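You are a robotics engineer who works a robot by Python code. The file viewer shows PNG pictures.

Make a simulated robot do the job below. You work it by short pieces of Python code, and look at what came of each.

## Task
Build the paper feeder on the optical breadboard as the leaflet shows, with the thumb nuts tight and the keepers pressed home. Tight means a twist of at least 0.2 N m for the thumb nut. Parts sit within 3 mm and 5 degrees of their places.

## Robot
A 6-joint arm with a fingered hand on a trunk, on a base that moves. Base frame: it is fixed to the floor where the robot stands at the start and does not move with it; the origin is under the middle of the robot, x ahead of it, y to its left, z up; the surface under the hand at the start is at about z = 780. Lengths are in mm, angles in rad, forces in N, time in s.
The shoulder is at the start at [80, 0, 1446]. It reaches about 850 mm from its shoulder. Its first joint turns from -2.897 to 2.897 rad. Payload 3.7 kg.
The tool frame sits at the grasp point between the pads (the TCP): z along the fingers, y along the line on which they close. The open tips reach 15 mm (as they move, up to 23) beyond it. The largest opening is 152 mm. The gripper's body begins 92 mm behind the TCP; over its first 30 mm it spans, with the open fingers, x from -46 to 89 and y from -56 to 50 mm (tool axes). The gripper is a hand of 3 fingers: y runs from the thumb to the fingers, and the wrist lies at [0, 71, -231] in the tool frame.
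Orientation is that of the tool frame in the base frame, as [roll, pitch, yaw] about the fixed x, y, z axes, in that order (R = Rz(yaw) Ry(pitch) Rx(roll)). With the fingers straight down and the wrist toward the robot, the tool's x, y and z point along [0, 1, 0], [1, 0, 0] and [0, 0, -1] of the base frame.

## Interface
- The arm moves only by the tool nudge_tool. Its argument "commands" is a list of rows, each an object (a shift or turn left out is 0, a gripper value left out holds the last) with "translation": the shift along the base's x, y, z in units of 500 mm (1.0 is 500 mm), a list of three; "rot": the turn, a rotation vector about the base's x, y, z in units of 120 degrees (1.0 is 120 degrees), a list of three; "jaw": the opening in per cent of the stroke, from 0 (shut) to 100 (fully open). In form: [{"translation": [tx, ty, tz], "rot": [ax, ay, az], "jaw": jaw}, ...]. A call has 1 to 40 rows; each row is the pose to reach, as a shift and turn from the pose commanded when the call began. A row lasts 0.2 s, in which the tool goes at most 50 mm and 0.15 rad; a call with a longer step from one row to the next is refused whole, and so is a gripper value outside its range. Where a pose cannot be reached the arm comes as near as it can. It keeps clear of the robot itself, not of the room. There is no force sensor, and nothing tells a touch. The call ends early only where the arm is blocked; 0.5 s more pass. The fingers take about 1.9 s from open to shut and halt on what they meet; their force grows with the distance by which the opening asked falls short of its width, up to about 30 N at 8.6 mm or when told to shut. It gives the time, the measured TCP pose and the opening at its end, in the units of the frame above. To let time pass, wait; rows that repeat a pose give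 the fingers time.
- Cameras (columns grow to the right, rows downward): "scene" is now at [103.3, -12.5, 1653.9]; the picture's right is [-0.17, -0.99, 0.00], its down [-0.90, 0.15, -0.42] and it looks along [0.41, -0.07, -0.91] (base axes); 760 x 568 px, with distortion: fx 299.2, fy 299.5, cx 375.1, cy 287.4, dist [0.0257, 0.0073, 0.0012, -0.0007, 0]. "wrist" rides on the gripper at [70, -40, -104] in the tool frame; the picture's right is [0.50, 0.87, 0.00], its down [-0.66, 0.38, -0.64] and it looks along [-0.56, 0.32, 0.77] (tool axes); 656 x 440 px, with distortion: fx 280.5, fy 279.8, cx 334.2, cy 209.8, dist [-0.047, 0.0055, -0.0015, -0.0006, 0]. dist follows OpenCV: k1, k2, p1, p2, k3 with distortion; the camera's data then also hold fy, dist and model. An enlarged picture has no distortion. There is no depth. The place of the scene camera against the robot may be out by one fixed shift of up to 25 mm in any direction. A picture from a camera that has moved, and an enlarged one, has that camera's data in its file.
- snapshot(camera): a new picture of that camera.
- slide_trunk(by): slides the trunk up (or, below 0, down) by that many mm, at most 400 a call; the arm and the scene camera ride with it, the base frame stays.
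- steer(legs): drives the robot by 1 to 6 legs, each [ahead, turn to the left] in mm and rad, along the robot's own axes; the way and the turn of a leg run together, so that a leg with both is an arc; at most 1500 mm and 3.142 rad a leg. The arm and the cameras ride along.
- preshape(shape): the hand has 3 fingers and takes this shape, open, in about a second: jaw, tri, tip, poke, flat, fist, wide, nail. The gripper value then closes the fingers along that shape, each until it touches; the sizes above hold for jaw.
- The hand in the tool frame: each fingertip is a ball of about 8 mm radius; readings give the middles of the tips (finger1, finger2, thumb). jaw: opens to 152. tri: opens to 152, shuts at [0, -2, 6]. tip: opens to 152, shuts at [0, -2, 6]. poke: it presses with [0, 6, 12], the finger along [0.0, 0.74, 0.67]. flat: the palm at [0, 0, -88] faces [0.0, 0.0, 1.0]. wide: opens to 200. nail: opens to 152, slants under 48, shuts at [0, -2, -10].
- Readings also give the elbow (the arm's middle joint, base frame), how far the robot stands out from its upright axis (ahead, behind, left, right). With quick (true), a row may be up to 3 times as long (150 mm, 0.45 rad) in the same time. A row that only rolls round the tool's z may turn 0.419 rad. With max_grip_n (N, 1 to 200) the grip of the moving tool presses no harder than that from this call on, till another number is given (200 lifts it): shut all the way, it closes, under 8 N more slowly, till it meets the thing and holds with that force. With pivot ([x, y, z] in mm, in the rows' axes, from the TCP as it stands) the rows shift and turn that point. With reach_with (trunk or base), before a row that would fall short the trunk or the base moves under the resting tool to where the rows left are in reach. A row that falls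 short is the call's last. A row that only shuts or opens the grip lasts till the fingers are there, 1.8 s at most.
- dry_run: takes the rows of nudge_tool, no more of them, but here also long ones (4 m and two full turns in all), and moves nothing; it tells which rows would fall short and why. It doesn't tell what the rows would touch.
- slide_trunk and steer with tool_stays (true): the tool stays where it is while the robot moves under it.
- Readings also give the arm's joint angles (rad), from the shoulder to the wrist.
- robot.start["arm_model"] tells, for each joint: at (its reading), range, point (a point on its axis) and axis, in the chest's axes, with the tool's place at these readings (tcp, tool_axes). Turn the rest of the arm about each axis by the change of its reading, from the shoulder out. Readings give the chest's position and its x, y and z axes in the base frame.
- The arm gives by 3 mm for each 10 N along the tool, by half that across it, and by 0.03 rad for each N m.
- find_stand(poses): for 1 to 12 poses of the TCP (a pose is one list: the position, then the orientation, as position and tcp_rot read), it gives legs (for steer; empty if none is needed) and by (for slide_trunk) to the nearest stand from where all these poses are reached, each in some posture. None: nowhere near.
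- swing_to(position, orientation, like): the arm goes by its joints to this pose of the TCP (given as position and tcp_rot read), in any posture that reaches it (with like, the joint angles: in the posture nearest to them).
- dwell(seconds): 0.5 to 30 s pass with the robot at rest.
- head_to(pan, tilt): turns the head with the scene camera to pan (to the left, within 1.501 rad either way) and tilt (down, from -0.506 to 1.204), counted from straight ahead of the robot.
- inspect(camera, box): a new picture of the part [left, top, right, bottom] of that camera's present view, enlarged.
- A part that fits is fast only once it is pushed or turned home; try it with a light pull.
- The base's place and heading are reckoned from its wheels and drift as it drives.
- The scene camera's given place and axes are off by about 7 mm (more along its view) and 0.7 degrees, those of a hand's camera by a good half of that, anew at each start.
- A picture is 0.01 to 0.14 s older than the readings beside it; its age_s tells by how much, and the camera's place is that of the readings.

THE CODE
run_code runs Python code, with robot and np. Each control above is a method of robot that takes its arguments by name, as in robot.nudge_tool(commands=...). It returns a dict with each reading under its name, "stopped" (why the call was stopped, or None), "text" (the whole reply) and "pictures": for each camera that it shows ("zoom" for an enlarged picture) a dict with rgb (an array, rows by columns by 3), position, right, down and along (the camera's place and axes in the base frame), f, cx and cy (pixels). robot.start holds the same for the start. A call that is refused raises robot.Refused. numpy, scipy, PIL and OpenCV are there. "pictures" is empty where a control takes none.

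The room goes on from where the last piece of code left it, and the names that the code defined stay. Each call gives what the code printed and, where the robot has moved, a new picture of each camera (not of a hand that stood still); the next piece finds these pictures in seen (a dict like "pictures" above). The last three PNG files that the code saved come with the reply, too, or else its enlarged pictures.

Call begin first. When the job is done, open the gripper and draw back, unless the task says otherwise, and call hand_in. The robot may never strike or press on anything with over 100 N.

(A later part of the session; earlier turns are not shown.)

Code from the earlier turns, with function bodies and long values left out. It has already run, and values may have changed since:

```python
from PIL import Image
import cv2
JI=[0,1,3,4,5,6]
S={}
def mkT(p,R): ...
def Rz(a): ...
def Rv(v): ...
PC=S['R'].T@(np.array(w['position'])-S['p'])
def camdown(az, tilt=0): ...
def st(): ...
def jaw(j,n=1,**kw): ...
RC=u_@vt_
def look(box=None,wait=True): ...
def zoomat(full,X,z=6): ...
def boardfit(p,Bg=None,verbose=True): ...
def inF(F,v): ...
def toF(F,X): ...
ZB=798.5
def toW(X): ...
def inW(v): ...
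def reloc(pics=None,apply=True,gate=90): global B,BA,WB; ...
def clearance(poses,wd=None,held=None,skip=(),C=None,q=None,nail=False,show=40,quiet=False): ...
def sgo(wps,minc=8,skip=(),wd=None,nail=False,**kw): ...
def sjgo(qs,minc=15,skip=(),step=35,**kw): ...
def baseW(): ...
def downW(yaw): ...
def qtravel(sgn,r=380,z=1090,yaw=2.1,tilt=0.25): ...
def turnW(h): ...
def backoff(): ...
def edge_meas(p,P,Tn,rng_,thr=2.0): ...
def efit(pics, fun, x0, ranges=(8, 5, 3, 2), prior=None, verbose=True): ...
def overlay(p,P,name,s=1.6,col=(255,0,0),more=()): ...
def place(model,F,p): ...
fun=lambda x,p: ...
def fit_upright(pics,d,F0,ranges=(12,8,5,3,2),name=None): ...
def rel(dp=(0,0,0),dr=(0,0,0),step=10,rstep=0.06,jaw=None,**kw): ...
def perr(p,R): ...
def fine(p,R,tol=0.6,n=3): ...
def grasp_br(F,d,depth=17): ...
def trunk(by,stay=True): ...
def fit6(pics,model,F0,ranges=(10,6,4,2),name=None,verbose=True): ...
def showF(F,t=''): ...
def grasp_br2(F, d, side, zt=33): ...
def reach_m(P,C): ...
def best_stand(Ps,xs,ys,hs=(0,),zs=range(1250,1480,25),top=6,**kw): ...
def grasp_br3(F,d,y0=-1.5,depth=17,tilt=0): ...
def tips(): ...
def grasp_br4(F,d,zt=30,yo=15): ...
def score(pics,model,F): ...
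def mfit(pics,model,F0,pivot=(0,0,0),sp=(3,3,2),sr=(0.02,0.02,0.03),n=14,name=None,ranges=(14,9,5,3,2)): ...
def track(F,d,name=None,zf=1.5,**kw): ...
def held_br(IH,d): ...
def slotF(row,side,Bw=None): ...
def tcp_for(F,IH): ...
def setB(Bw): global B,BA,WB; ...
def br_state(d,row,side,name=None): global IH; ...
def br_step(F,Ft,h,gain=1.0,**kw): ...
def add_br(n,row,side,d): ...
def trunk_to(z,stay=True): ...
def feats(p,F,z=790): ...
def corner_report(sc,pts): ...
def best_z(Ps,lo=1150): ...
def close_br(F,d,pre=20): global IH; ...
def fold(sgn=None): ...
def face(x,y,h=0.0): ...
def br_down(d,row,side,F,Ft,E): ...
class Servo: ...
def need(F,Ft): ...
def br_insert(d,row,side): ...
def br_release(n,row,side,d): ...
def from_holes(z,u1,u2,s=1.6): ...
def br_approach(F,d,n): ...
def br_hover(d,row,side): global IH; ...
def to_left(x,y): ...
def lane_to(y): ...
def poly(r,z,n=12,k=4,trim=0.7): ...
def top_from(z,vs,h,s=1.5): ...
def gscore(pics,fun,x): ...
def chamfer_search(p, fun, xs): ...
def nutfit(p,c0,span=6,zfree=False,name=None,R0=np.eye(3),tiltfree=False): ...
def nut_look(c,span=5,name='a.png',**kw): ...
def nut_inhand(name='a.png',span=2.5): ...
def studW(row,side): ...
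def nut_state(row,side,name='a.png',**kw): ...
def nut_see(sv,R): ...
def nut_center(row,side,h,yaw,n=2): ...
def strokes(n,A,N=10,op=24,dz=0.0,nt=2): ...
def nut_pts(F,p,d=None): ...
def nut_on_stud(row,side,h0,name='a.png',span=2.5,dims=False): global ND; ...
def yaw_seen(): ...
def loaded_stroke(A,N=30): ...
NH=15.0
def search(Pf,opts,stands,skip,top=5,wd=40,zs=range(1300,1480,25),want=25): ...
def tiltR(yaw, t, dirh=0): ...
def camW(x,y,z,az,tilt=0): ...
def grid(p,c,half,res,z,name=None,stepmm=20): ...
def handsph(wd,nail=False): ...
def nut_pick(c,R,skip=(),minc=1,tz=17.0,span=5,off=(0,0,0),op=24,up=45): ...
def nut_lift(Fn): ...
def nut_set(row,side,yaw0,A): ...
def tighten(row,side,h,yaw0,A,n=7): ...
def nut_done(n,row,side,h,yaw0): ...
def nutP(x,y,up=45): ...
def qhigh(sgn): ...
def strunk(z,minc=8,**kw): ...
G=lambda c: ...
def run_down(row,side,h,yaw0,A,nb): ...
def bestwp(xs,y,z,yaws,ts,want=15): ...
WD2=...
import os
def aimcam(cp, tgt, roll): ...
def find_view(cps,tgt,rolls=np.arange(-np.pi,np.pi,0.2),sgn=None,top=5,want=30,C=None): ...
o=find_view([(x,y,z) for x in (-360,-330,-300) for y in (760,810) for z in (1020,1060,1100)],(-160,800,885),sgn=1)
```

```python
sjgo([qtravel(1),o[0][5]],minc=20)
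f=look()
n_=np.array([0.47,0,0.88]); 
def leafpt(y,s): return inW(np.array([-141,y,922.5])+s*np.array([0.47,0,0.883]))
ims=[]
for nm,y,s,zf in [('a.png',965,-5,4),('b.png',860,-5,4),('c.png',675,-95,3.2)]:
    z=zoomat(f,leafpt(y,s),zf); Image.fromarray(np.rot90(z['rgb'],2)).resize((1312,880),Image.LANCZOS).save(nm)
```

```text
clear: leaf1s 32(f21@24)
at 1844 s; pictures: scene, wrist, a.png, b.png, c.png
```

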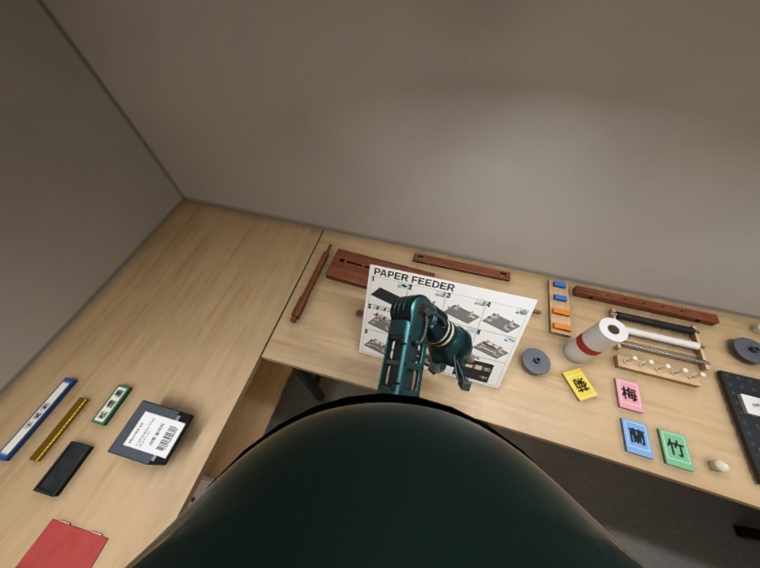

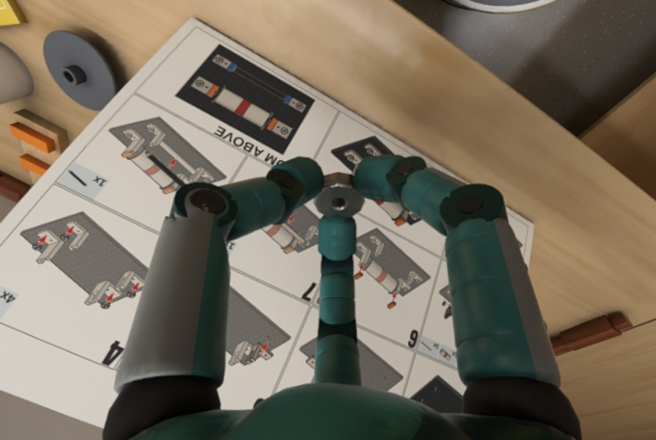

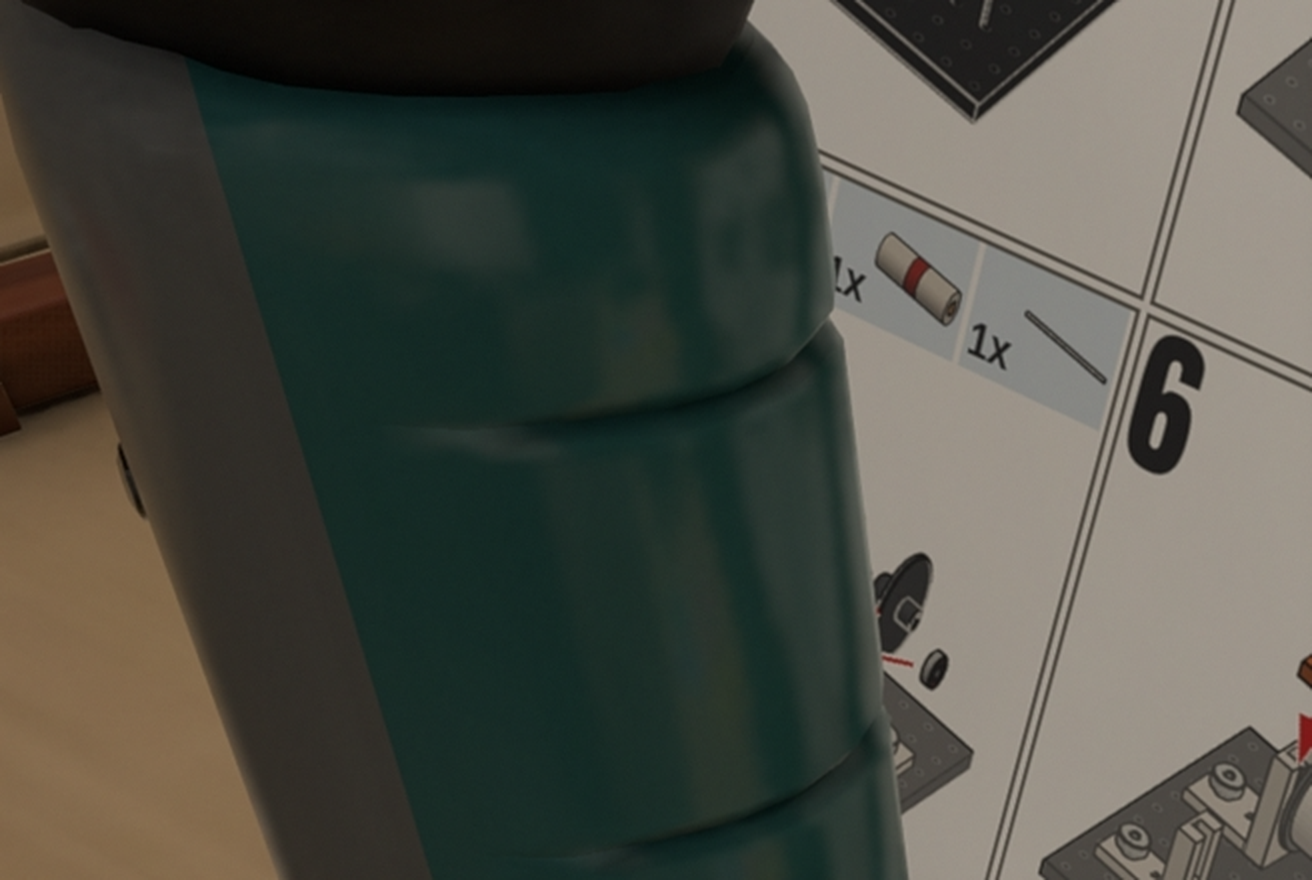

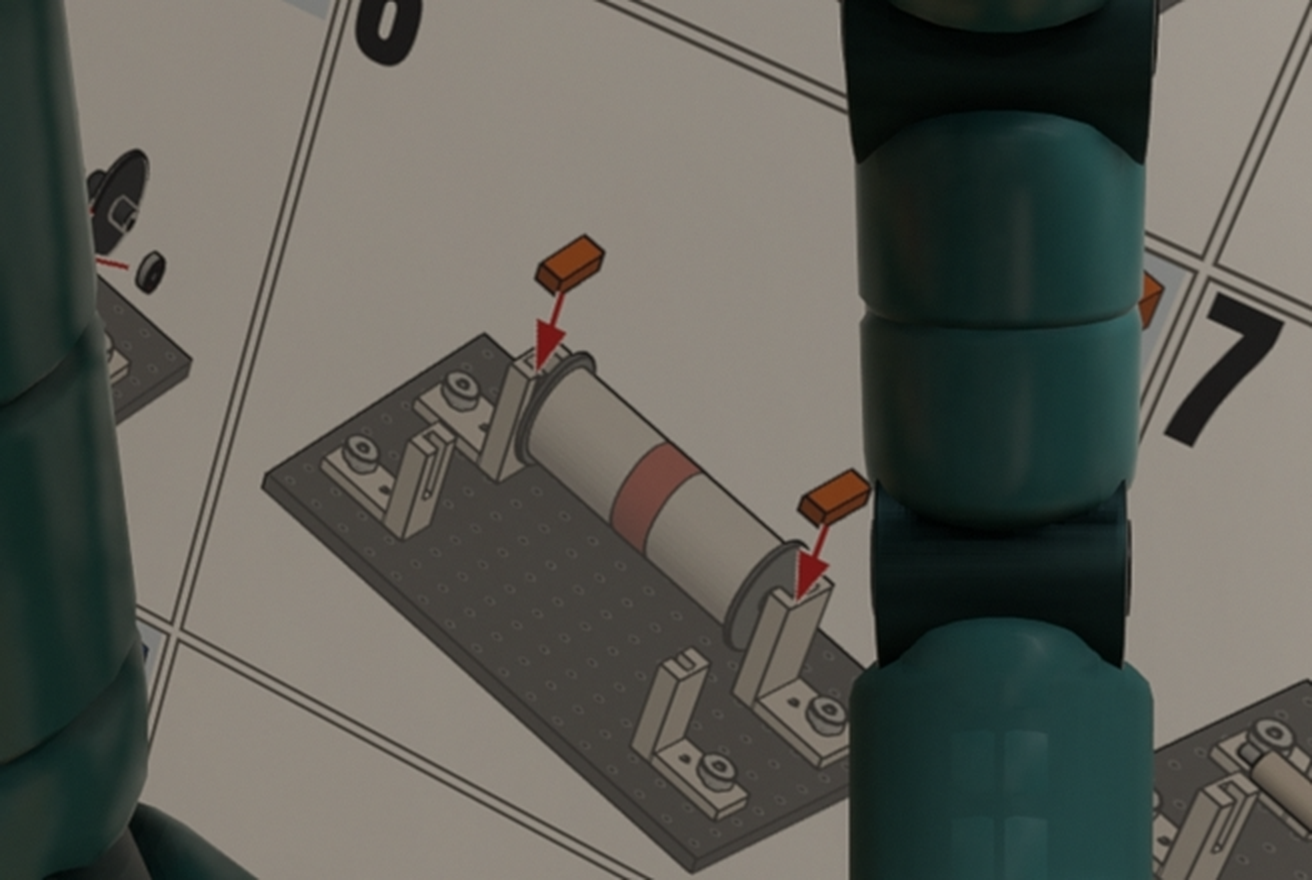

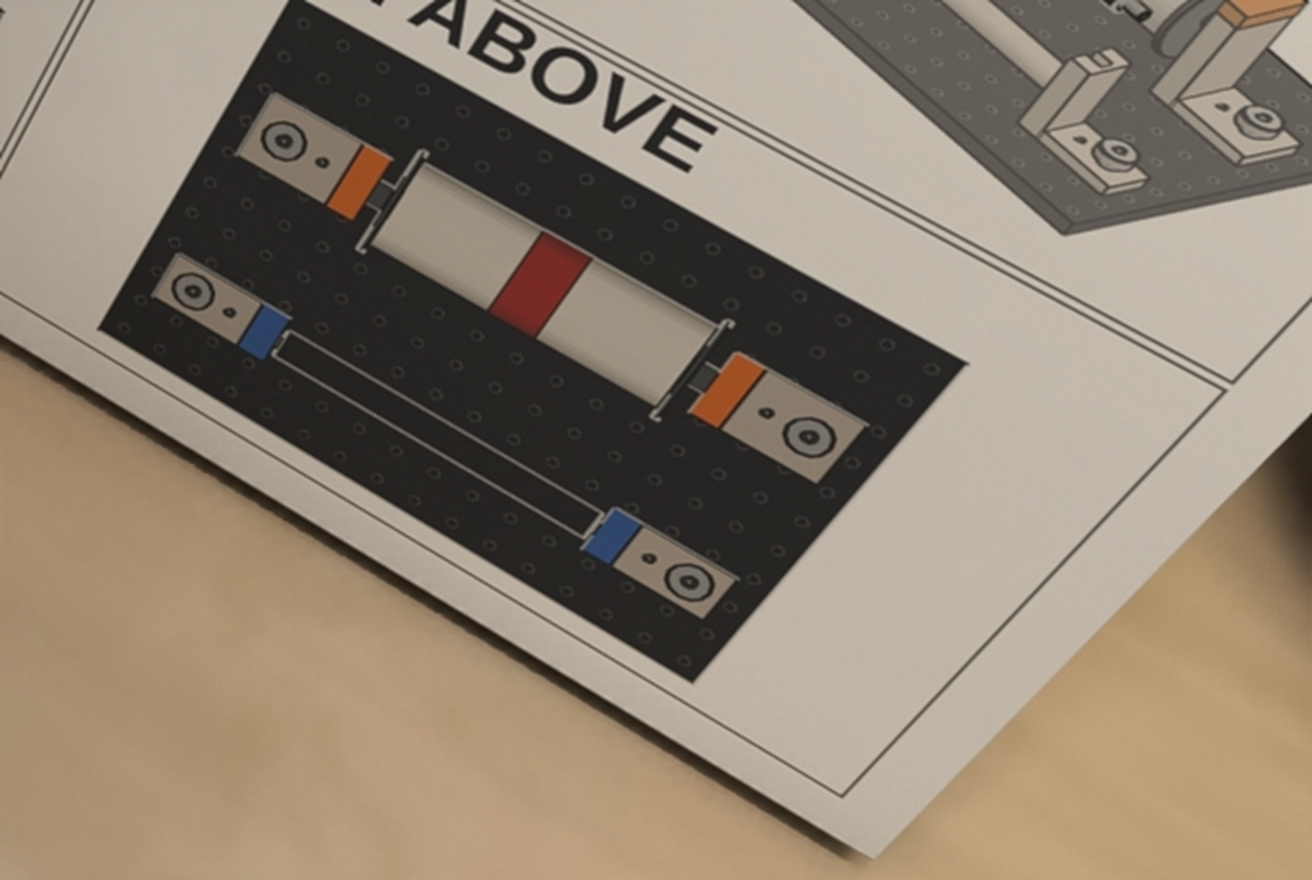

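```python
ztop=z
# rectify the top view on the leaflet plane via the board's four corners
src=np.array([[292,0],[966,364],[694,683],[98,328]],np.float32)
big=np.array(Image.open('c.png'))
dst=np.array([[0,0],[400,0],[400,225],[0,225]],np.float32)*3+20
Hm=cv2.getPerspectiveTransform(src,dst); Image.fromarray(cv2.warpPerspective(big,Hm,(1240,715),flags=cv2.INTER_CUBIC)).save('c.png')
o=find_view([(x,y,z) for x in (-330,-300,-270) for y in (880,920,960) for z in (1060,1100,1130)],(-100,930,990),sgn=1)
for k in range(len(o)):
    P=aimcam(o[k][3],(-100,930,990),o[k][4]); Rc=P[1]@RC; X=Rc.T@(leafpt(965,0)-inW(o[k][3])); u=280*X[:2]/X[2]+[334,210]
    if u[1]<125 and u[1]>50 and 60<u[0]<600: print(k,u,o[k][1:5]); break
sjgo([o[k][5]],minc=20); f=look()
z=zoomat(f,leafpt(965,-5),4.5); Image.fromarray(np.rot90(z['rgb'],2)).resize((1312,880),Image.LANCZOS).save('a.png')
```

```text
m 0.27 c 40 (-270, 960, 1100) roll 1.1 [-0.56  0.12  1.02 -2.11 -1.69 -1.38]
m 0.25 c 57 (-270, 960, 1130) roll 1.3 [-0.58  0.1   1.3  -1.91 -1.69 -1.58]
m 0.24 c 39 (-270, 920, 1100) roll 1.9 [-0.49  0.09  1.49 -1.64 -1.76 -1.33]
m 0.23 c 56 (-270, 920, 1130) roll 1.9 [-0.49  0.08  1.62 -1.6  -1.75 -1.54]
m 0.22 c 40 (-270, 960, 1100) roll 1.3 [-0.56  0.17  1.04 -1.98 -1.78 -1.35]
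36 [392.59 111.27] (np.float64(0.11713969379948486), np.float64(37.74017664283924), (-300, 880, 1060), np.float64(-3.141592653589793))
clear: leaf1s 23(f20@4)
at 1847 s; pictures: scene, wrist, c.png, a.png
```

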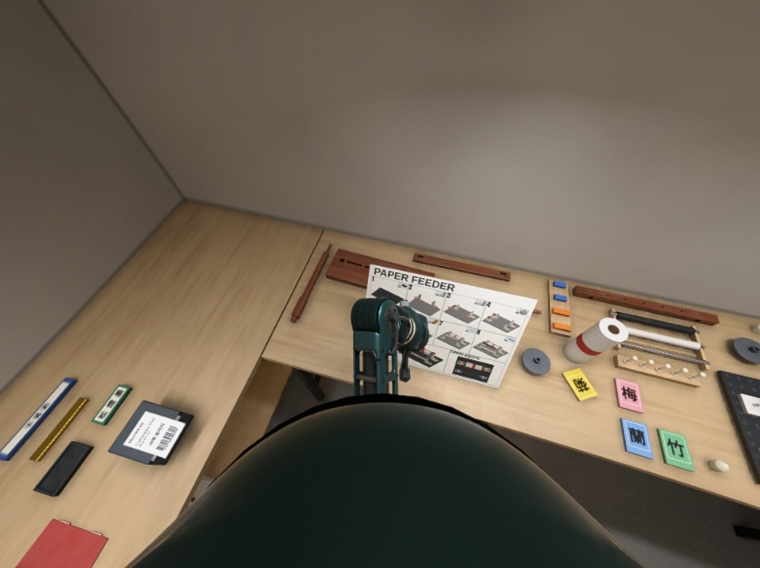

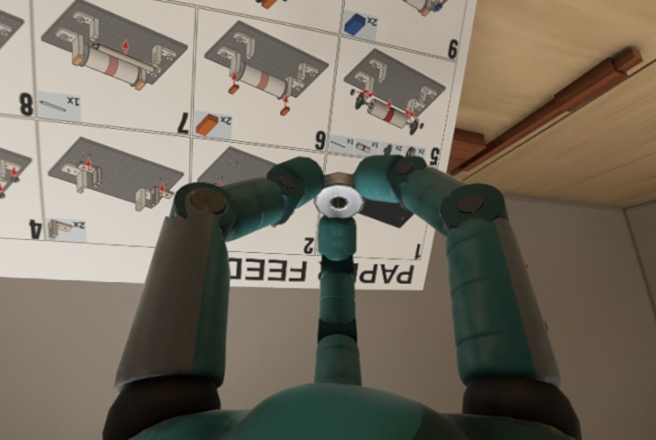

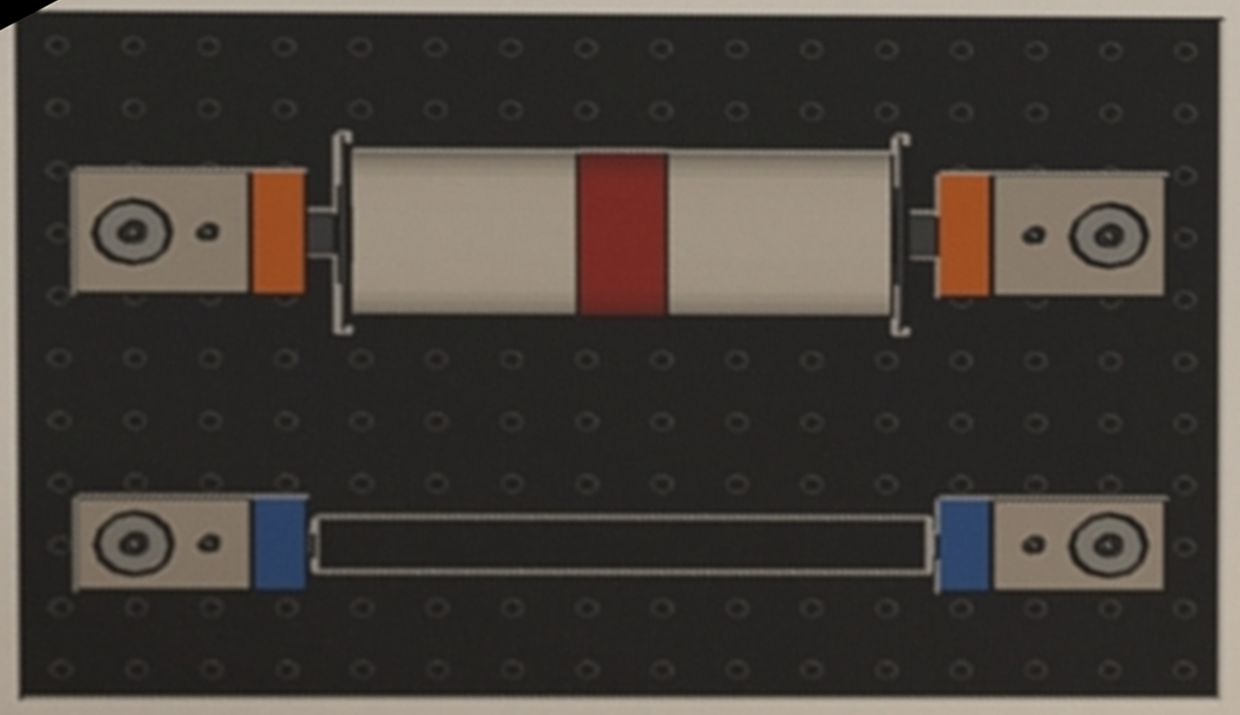

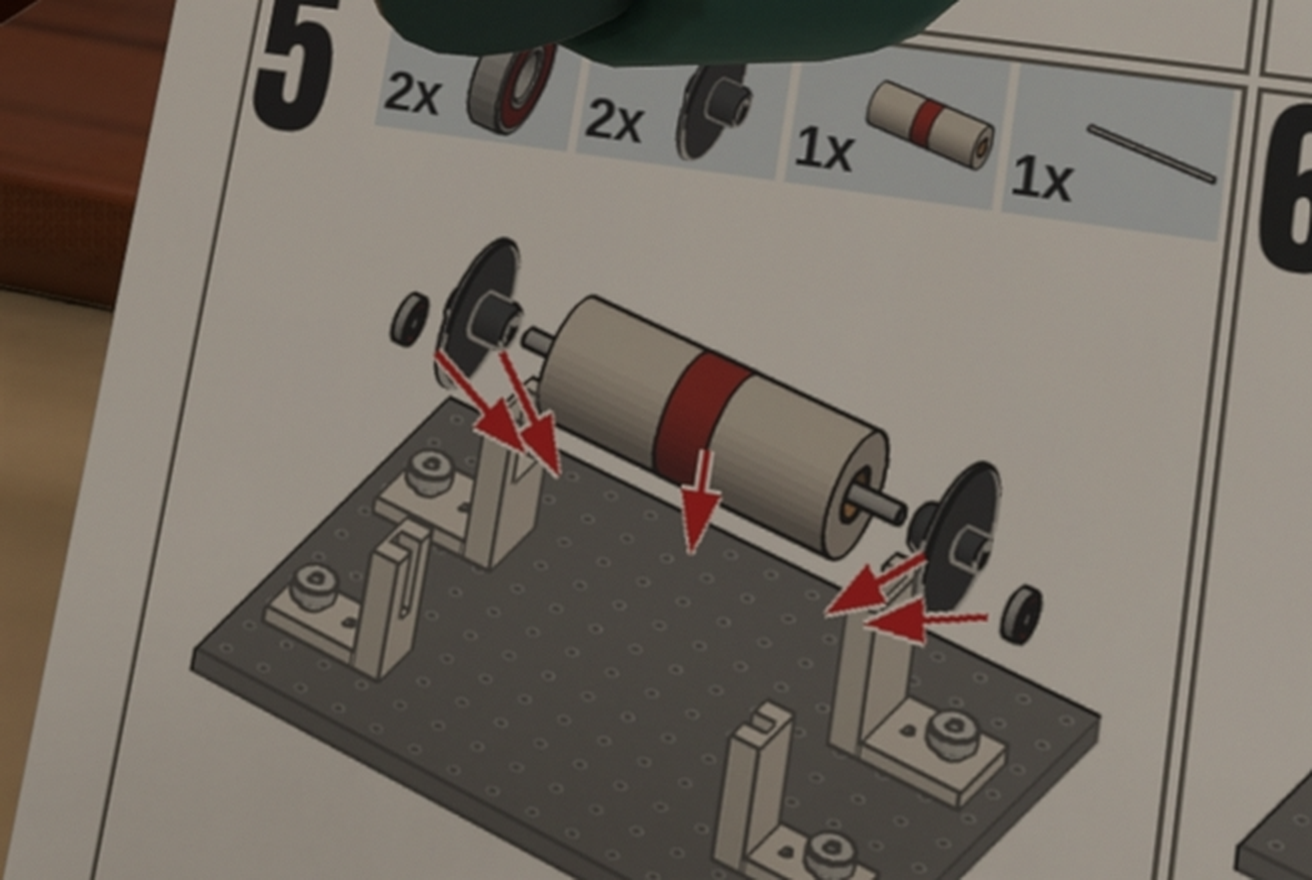

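```python
fold(1); lane_to(-270); turnW(0); reloc(); print(baseW()); fold(-1); face(-520,-300); st()
```

```text
clear: 
reloc: 424 of 1107, turn 0.0094, shift [29.03 50.41] at [-48. 135.] spread [137. 395.]
[-639.85 -243.89   -0.01]
clear: 
reloc: 459 of 1173, turn -0.0013, shift [-0.32  0.17] at [-81. 137.] spread [149. 378.]
reloc: 603 of 1284, turn 0.0011, shift [-5.15 -0.82] at [-82. 138.] spread [141. 397.]
base W [-519.31 -246.     -0.01]
p [ 317.4 -667.7 1091.1] z [ 0.24 -0.05 -0.97] yawY -2.283 w 20.4 q [ 0.28 -0.05  2.47  0.77 -1.85  2.19] base [ -59.9 -600.1   -0.2] chest z 1477 t 1880.4
at 1880 s; pictures: scene, wrist
```

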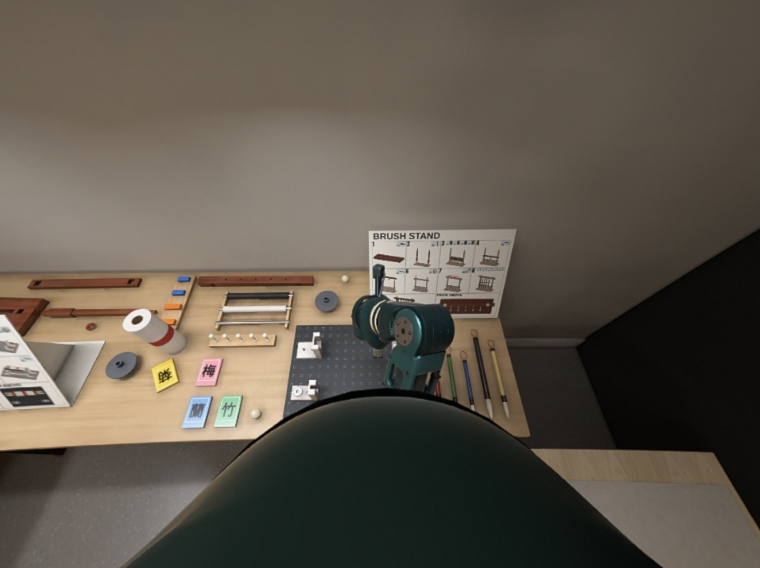

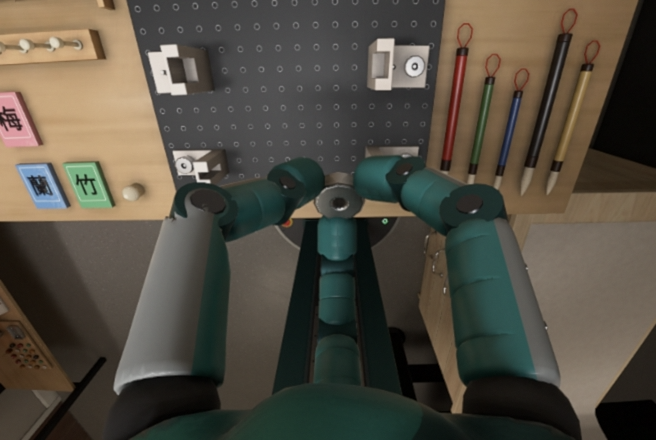

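```python
yw=-2.0; R=downW(yw); X0=[-137.5,-162.5]
zc=best_z([(inW(X0+[z]),R) for z in (815,960)])
sgo([(inW(X0+[980]),R)]); strunk(zc)
sgo([(inW(X0+[900]),R)])
f=look(); setB(boardfit(f)); R=downW(yw); f=fine(inW(X0+[850]),R,n=2,tol=1)
rel([0,0,-27],step=8); f=look(); c=inF(S['Tt'],S['nih']); dz=ZB+NH+1.0-toW(c)[2]; print(dz); rel([0,0,dz],step=3)
jaw(24); S['held']=None
c=inF(look()['Tt'],S['nih']); c[2]=ZB+NH
Fn=nut_look(c,4)
G=lambda c: c+[0,0,17-6-NH]-6*R[:,2]
sv=Servo(); sv.see(*perr(G(Fn[:3,3]),R)); sv.move(); Fn=nut_look(Fn[:3,3],2); print(perr(G(Fn[:3,3]),R))
nut_lift(Fn)
f=look(); c=inF(S['Tt'],S['nih']); z=zoomat(f,c,5); F=nutfit(z,c,2,name='a.png',R0=S['Tt'][:3,:3]@np.diag([1,-1,-1.]),tiltfree=True); print(toF(S['Tt'],F[:3,3]))
```

```text
trunk best 1458 0.1
clear: 
clear: 
board: n 67 rms 0.07 shift [ 1.34 -1.29 -0.61] rot [-1.26 -0.37 -0.44]
fine 2 [ 0.64  0.08 -0.78] [-0.91  5.37  4.94]
-5.183207548198197
nut W [-138.61 -163.44  813.74] ang 0.485 tilt [-0.  0.] fit 120/144
nut W [-139.75 -163.54  813.75] ang 0.483 tilt [-0.  0.] fit 115/144
(array([ 0.49,  0.31, -0.21]), array([-0., -0., -0.]))
21.3 [[15.8, 9.8, 5.6], [-15.2, 9.3, 5.8], [0.4, -18.2, 5.5]]
21.3 [[15.8, 9.8, 5.6], [-15.2, 9.3, 5.8], [0.4, -18.2, 5.5]]
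nut W [-140.47 -166.4   847.91] ang 0.056 tilt [ 0. -0.] fit 53/144
in hand [-0.18  2.16  1.81]
nut W [-140.43 -166.39  847.92] ang 0.049 tilt [ 0.01 -0.  ] fit 55/144
[-0.15  2.14  1.81]
at 1900 s; pictures: scene, wrist, a.png
```

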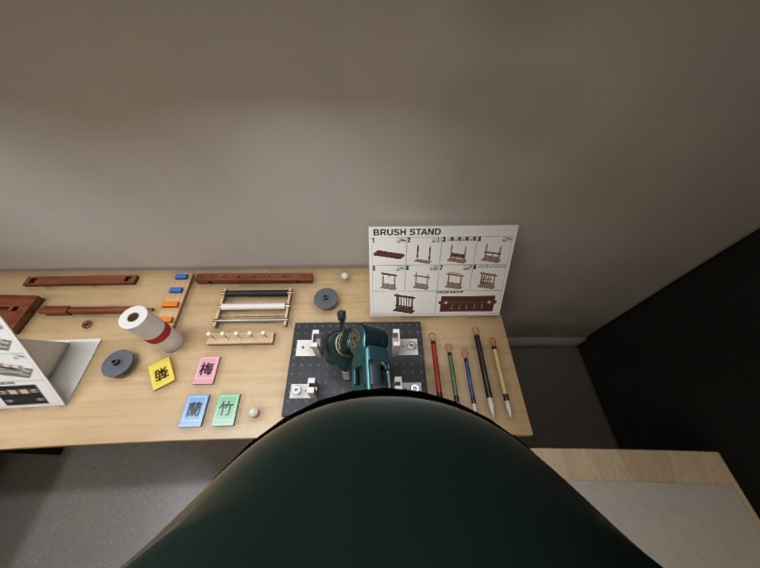

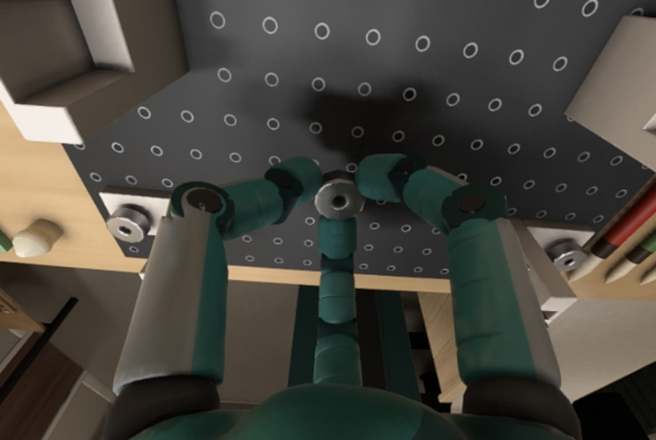

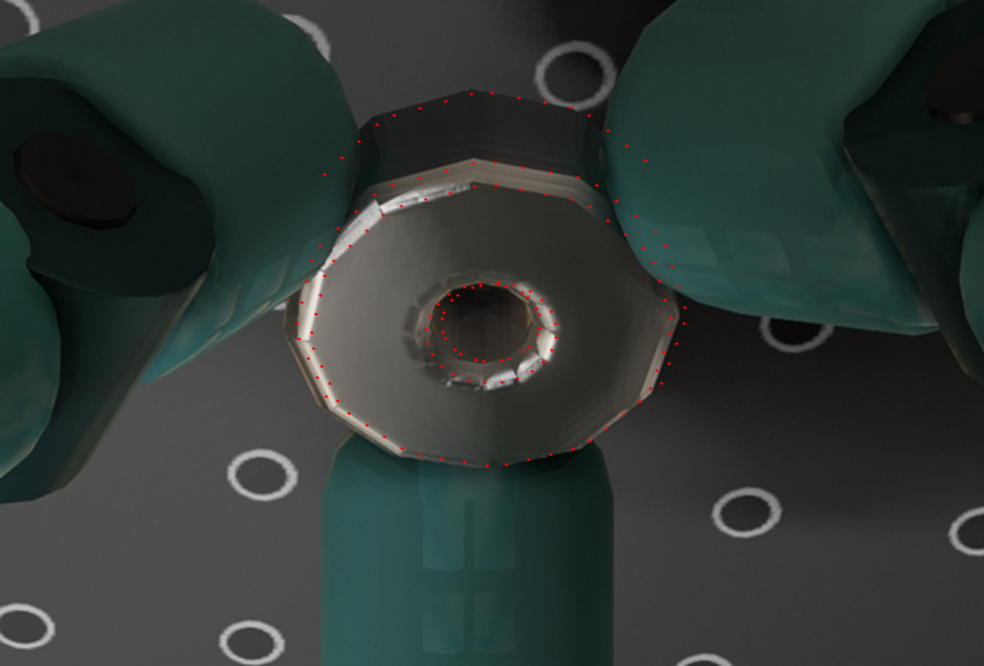

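```python
def nutfit(p,c0,span=6,zfree=False,name=None,R0=np.eye(3),tiltfree=False):
    c0=np.array(c0,float)
    def un(x): return mkT(c0+R0@[x[0],x[1],x[3]],R0@Rv([x[4],x[5],0])@Rz(x[2]))
    fun=lambda x,p: nut_pts(un(x),p)
    g=np.arange(-span,span+0.1,0.6); xs=[(a,b,0.13,0,0,0) for a in g for b in g]; sc=chamfer_search(p,fun,xs); top=[xs[i] for i in np.argsort(-sc)[:8]]
    xs=[(t[0]+da,t[1]+db,an,0,0,0) for t in top for da in (-0.3,0,0.3) for db in (-0.3,0,0.3) for an in np.arange(0,np.pi/6,0.065)]; sc=chamfer_search(p,fun,xs); x0=np.array(xs[sc.argmax()])
    pr=lambda x: np.array([x[3]*(0.5 if zfree else 30),x[4]*(5 if tiltfree else 3000),x[5]*(5 if tiltfree else 3000)])
    best=None
    for d in [(0,0),(.6,0),(-.6,0),(0,.6),(0,-.6),(.5,.5),(-.5,.5),(.5,-.5),(-.5,-.5)]:
        x,sd=efit([p],fun,x0+[d[0],d[1],0,0,0,0],(4,3,2),prior=pr,verbose=False); s,n=gscore([p],fun,x)
        if best is None or s>best[0]: best=(s,n,x)
        if s>0.7*n: break
    s,n,x=best
    if name: P,_,v=fun(x,p); overlay(p,P[v],name,1.5)
    F=un(x); print('nut W',toW(F[:3,3]),'ang %.3f'%(x[2]%(np.pi/6)),'tilt',x[4:].round(3),'fit %.0f/%d'%(s,n)); return F
F=nutfit(z,c,2,name='b.png',R0=S['Tt'][:3,:3]@np.diag([1,-1,-1.]),tiltfree=True); S['nih']=toF(S['Tt'],F[:3,3]); print(S['nih'])
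sgo([(inW(X0+[935]),downW(-2.0))])
row,side,yaw0,A=-75,'L',-np.pi/2,0.19
h=nut_set(row,side,yaw0,A)
```

```text
nut W [-140.51 -165.7   847.92] ang 0.046 tilt [-0.01  0.01] fit 70/144
[-0.51  1.54  1.81]
clear: TL 36(th2@0)
board: n 64 rms 0.08 shift [-0.75  0.17 -0.53] rot [-1.25 -0.22 -0.2 ]
trunk best 1470 0.44
clear: TL 27(held@7)
board: n 76 rms 0.10 shift [-0.09 -0.37 -0.15] rot [ 0.08 -1.3   0.2 ]
fine 1 [-1.24  0.83  1.14] [-1.03 -1.77  2.95]
nut W [-73.26 -26.15 850.31] ang 0.047 tilt [ 0. -0.] fit 95/144
nut W [-73.38 -26.33 850.31] ang 0.046 tilt [ 0. -0.] fit 93/144
   nut top rel. stud foot [ 1.45 -0.56 51.92] in hand [0.16 1.13 0.74] tcp [ 1.3   0.57 52.67]
nut W [-75.11 -26.35 839.57] ang 0.052 tilt [ 0. -0.] fit 93/144
   nut top rel. stud foot [ 0.34 -0.65 41.35] in hand [0.14 1.14 0.75] tcp [ 0.07  0.46 42.1 ]
nut W [-75.97 -26.37 838.12] ang 0.050 tilt [ 0. -0.] fit 88/144
   nut top rel. stud foot [-1.08 -0.73 39.58] in hand [0.14 1.14 0.75] tcp [-1.35  0.39 40.33]
nut W [-75.5  -24.63 839.21] ang 0.048 tilt [ 0. -0.] fit 89/144
   nut top rel. stud foot [ 0.    0.33 40.42] in hand [0.12 1.15 0.76] tcp [-0.25  1.46 41.18]
nut W [-74.37 -24.36 833.52] ang 0.051 tilt [0. 0.] fit 94/144
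   nut top rel. stud foot [ 0.89  0.84 35.15] in hand [0.2  1.12 0.74] tcp [ 0.57  1.93 35.9 ]
cmd 36
nut W [-74.23 -24.81 833.42] ang 0.050 tilt [-0.  0.] fit 85/144
   nut top rel. stud foot [ 0.95  0.94 35.  ] in hand [ 0.61  0.86 -0.31] tcp [ 0.25  1.72 34.69]
cmd 33
at 1916 s; pictures: scene, wrist, b.png, a.png
```

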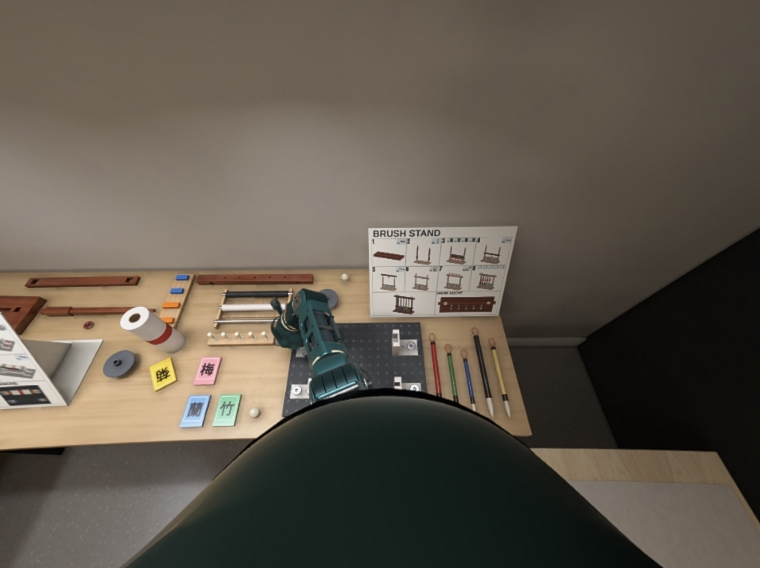

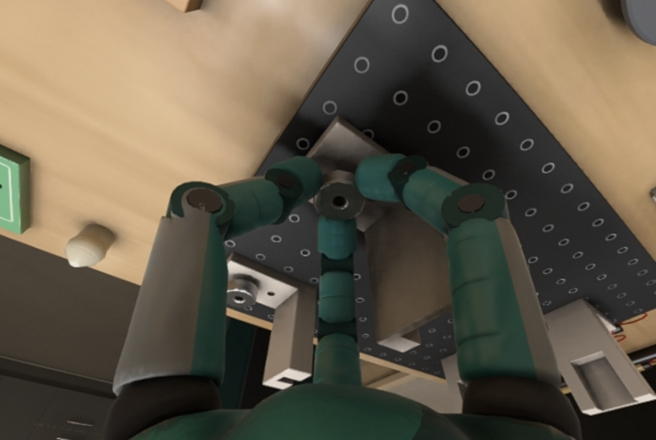

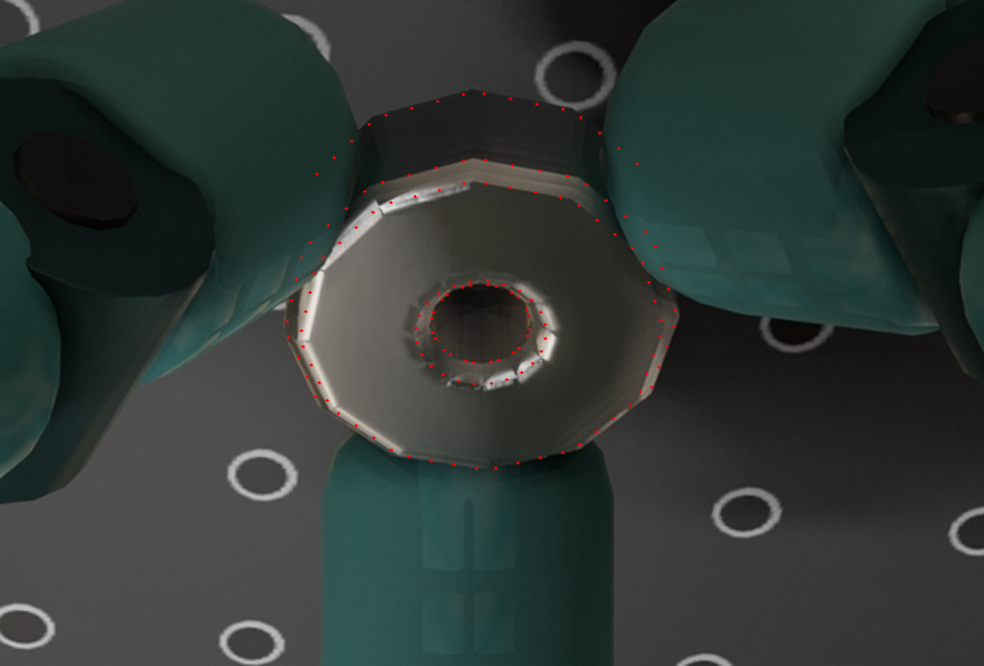

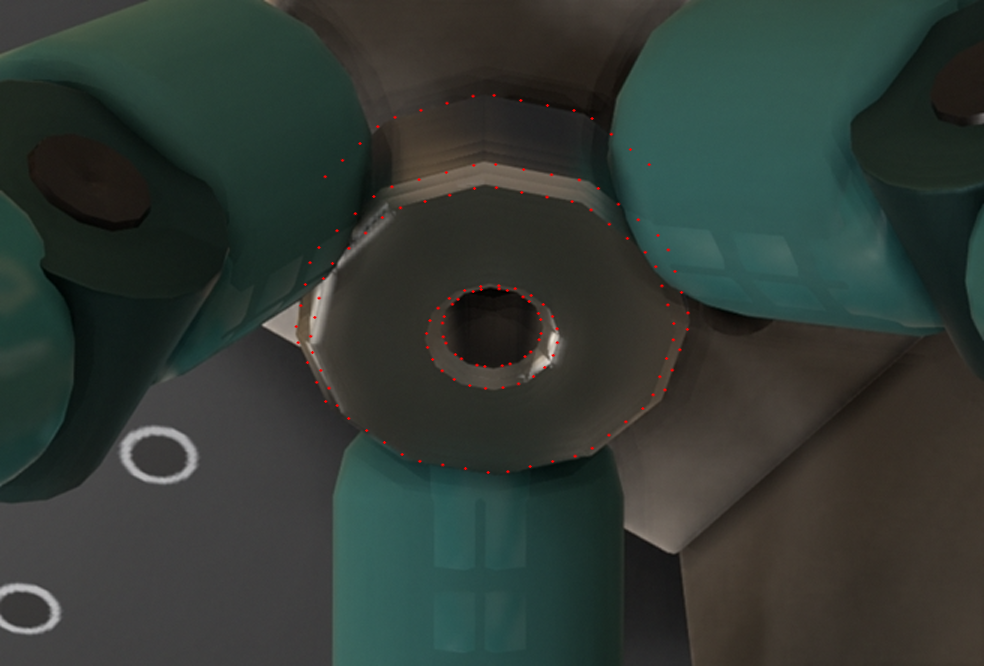

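```python
F,s3,e,ih=nut_state(row,side,zfree=True); S['nih']=ih
rel(s3+[0,0,37]-F[:3,3],step=2)
for i in range(5):
    F,s3,e,ih=nut_state(row,side,zfree=True); S['nih']=ih
    if np.linalg.norm(e[:2])<0.5: break
    d=s3+[0,0,36]-F[:3,3]; rel(d*0.8)
sv=Servo(); sv.see(s3-F[:3,3],[0,0,0])
for h in (33,30,27.8):
    sv.move([0,0,h],step=1.5); F,s3,e,ih=nut_state(row,side,zfree=True); print('cmd',h)
    if e[2]>h+1.8: break
```

```text
nut W [-74.34 -24.91 833.22] ang 0.047 tilt [-0.  0.] fit 86/144
   nut top rel. stud foot [ 0.83  0.84 34.83] in hand [ 0.49  0.94 -0.13] tcp [ 0.24  1.72 34.7 ]
nut W [-75.92 -25.5  833.22] ang 0.053 tilt [ 0. -0.] fit 89/144
   nut top rel. stud foot [-1.38 -0.41 34.96] in hand [0.2  1.09 0.68] tcp [-1.7   0.65 35.64]
nut W [-74.87 -25.06 834.58] ang 0.051 tilt [-0. -0.] fit 92/144
   nut top rel. stud foot [-0.28 -0.29 36.31] in hand [0.31 1.01 0.48] tcp [-0.7   0.68 36.79]
nut W [-75.57 -25.22 831.25] ang 0.050 tilt [-0. -0.] fit 92/144
   nut top rel. stud foot [-0.28 -0.45 32.69] in hand [0.31 1.   0.45] tcp [-0.69  0.51 33.14]
cmd 33
nut W [-74.15 -25.64 829.48] ang 0.049 tilt [-0. -0.] fit 93/144
   nut top rel. stud foot [ 0.47 -0.35 30.57] in hand [0.3  1.   0.46] tcp [ 0.06  0.61 31.02]
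cmd 30
nut W [-74.54 -25.47 827.55] ang 0.052 tilt [ 0. -0.] fit 94/144
   nut top rel. stud foot [ 0.21 -0.16 29.29] in hand [0.22 0.96 0.19] tcp [-0.12  0.77 29.48]
cmd 27.8
at 1924 s; pictures: scene, wrist, a.png
```

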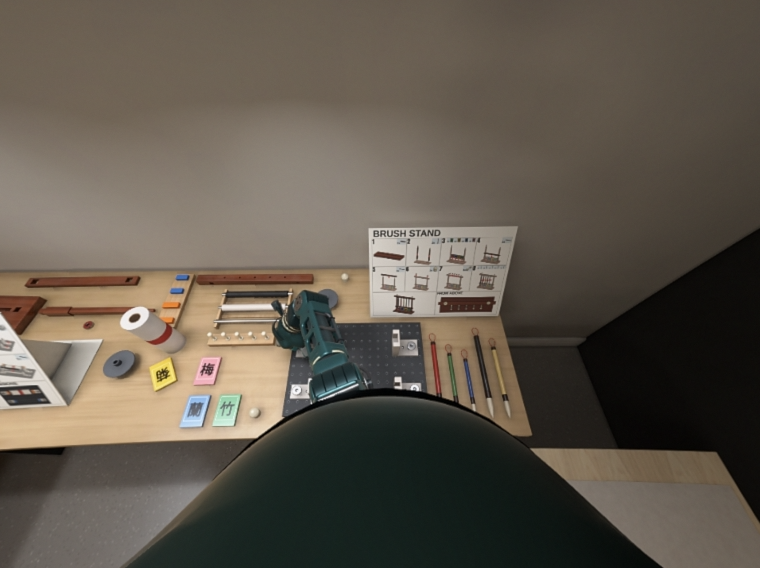

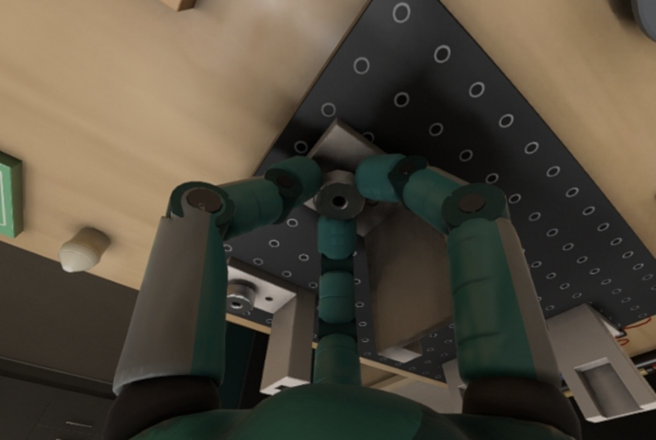

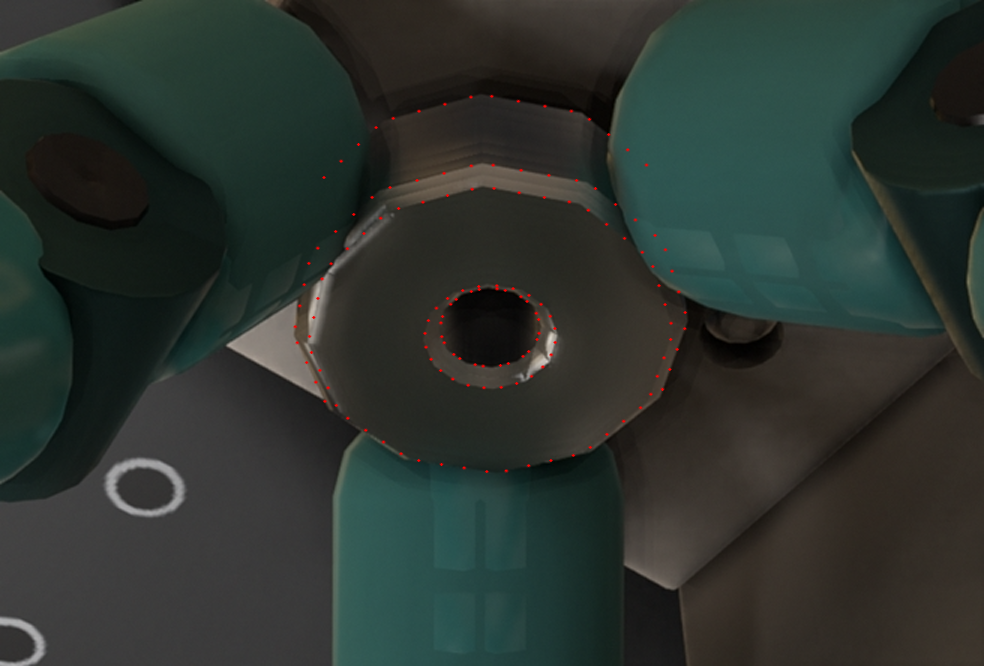

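```python
rel([0,0,1]); jaw(24); S['held']=None; h,a,s3,Bw=nut_on_stud(row,side,29.2); nut_center(row,side,h,yaw0+A,2)
h=run_down(row,side,h,yaw0,A,5)
```

```text
nut h 29.23 ang 0.166 xy [ 0.16 -0.18] fit 121/144 | tcp [-0.16  0.82 29.44] yaw -1.458
nut h 28.67 ang 0.287 xy [ 0.2  -0.18] fit 133/148 | tcp [ 0.86  1.29 31.05] yaw -1.382
nut h 28.17 ang 0.119 xy [ 0.21 -0.16] fit 129/148 | tcp [-0.3  -0.11 30.99] yaw -1.379
nut h 27.68 ang 0.116 xy [ 0.2  -0.14] fit 130/146 | tcp [ 0.18  0.04 30.19] yaw -1.383
nut h 27.16 ang 0.383 xy [ 0.22 -0.16] fit 127/144 | tcp [-1.24 -0.15 30.25] yaw -1.378
nut h 26.65 ang 0.141 xy [ 0.22 -0.13] fit 131/148 | tcp [ 0.05 -0.7  29.38] yaw -1.375
at 2098 s; pictures: scene, wrist, a.png
```

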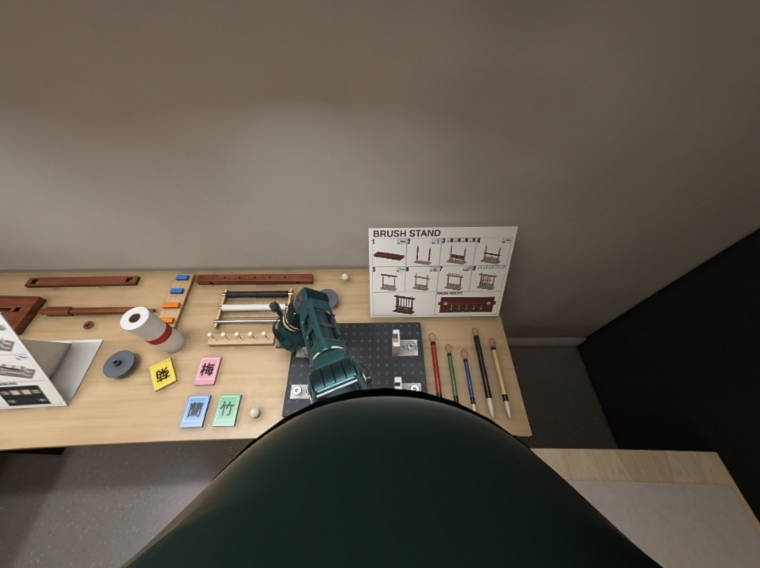

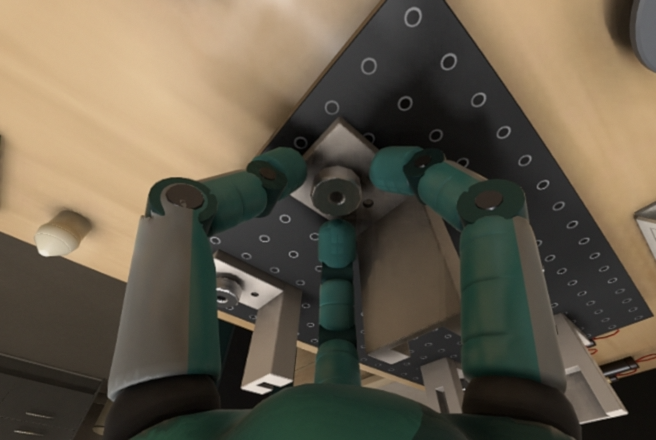

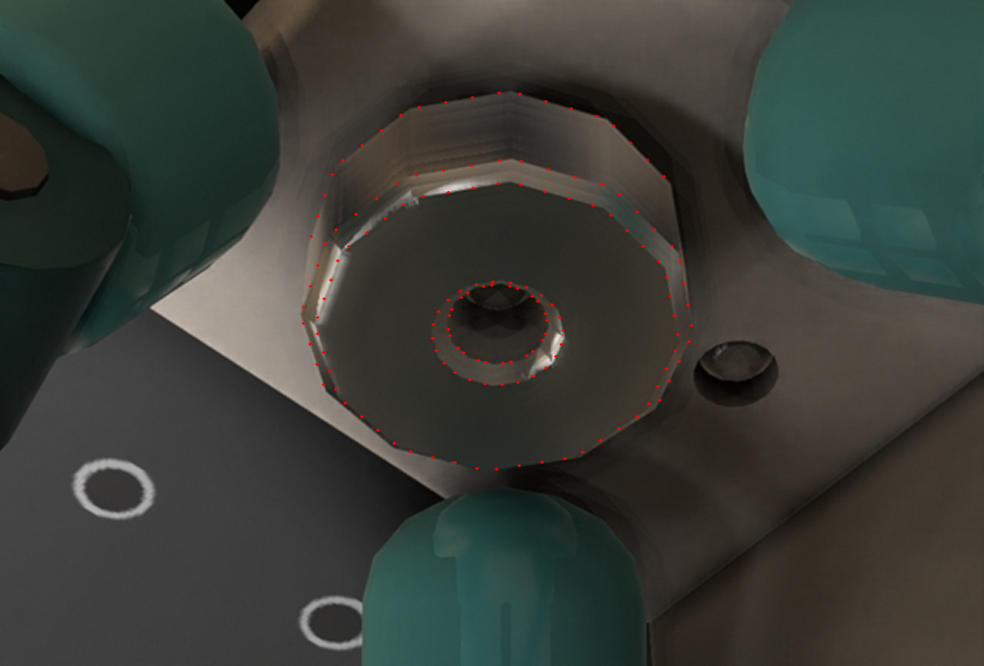

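```python
if h<27.6: h=run_down(row,side,h,yaw0,A,6)
print(h)
```

```text
nut h 26.08 ang 0.007 xy [ 0.21 -0.14] fit 125/144 | tcp [ 0.7   0.17 27.47] yaw -1.386
nut h 25.55 ang 0.137 xy [ 0.22 -0.12] fit 129/148 | tcp [-0.1  -0.14 29.14] yaw -1.375
nut h 25.29 ang 0.246 xy [ 0.23 -0.13] fit 126/144 | tcp [-0.79 -0.06 27.52] yaw -1.382
nut h 25.28 ang 0.049 xy [ 0.24 -0.12] fit 125/144 | tcp [-0.17  0.52 27.6 ] yaw -1.380
25.27961815847204
at 2237 s; pictures: scene, wrist, a.png
```

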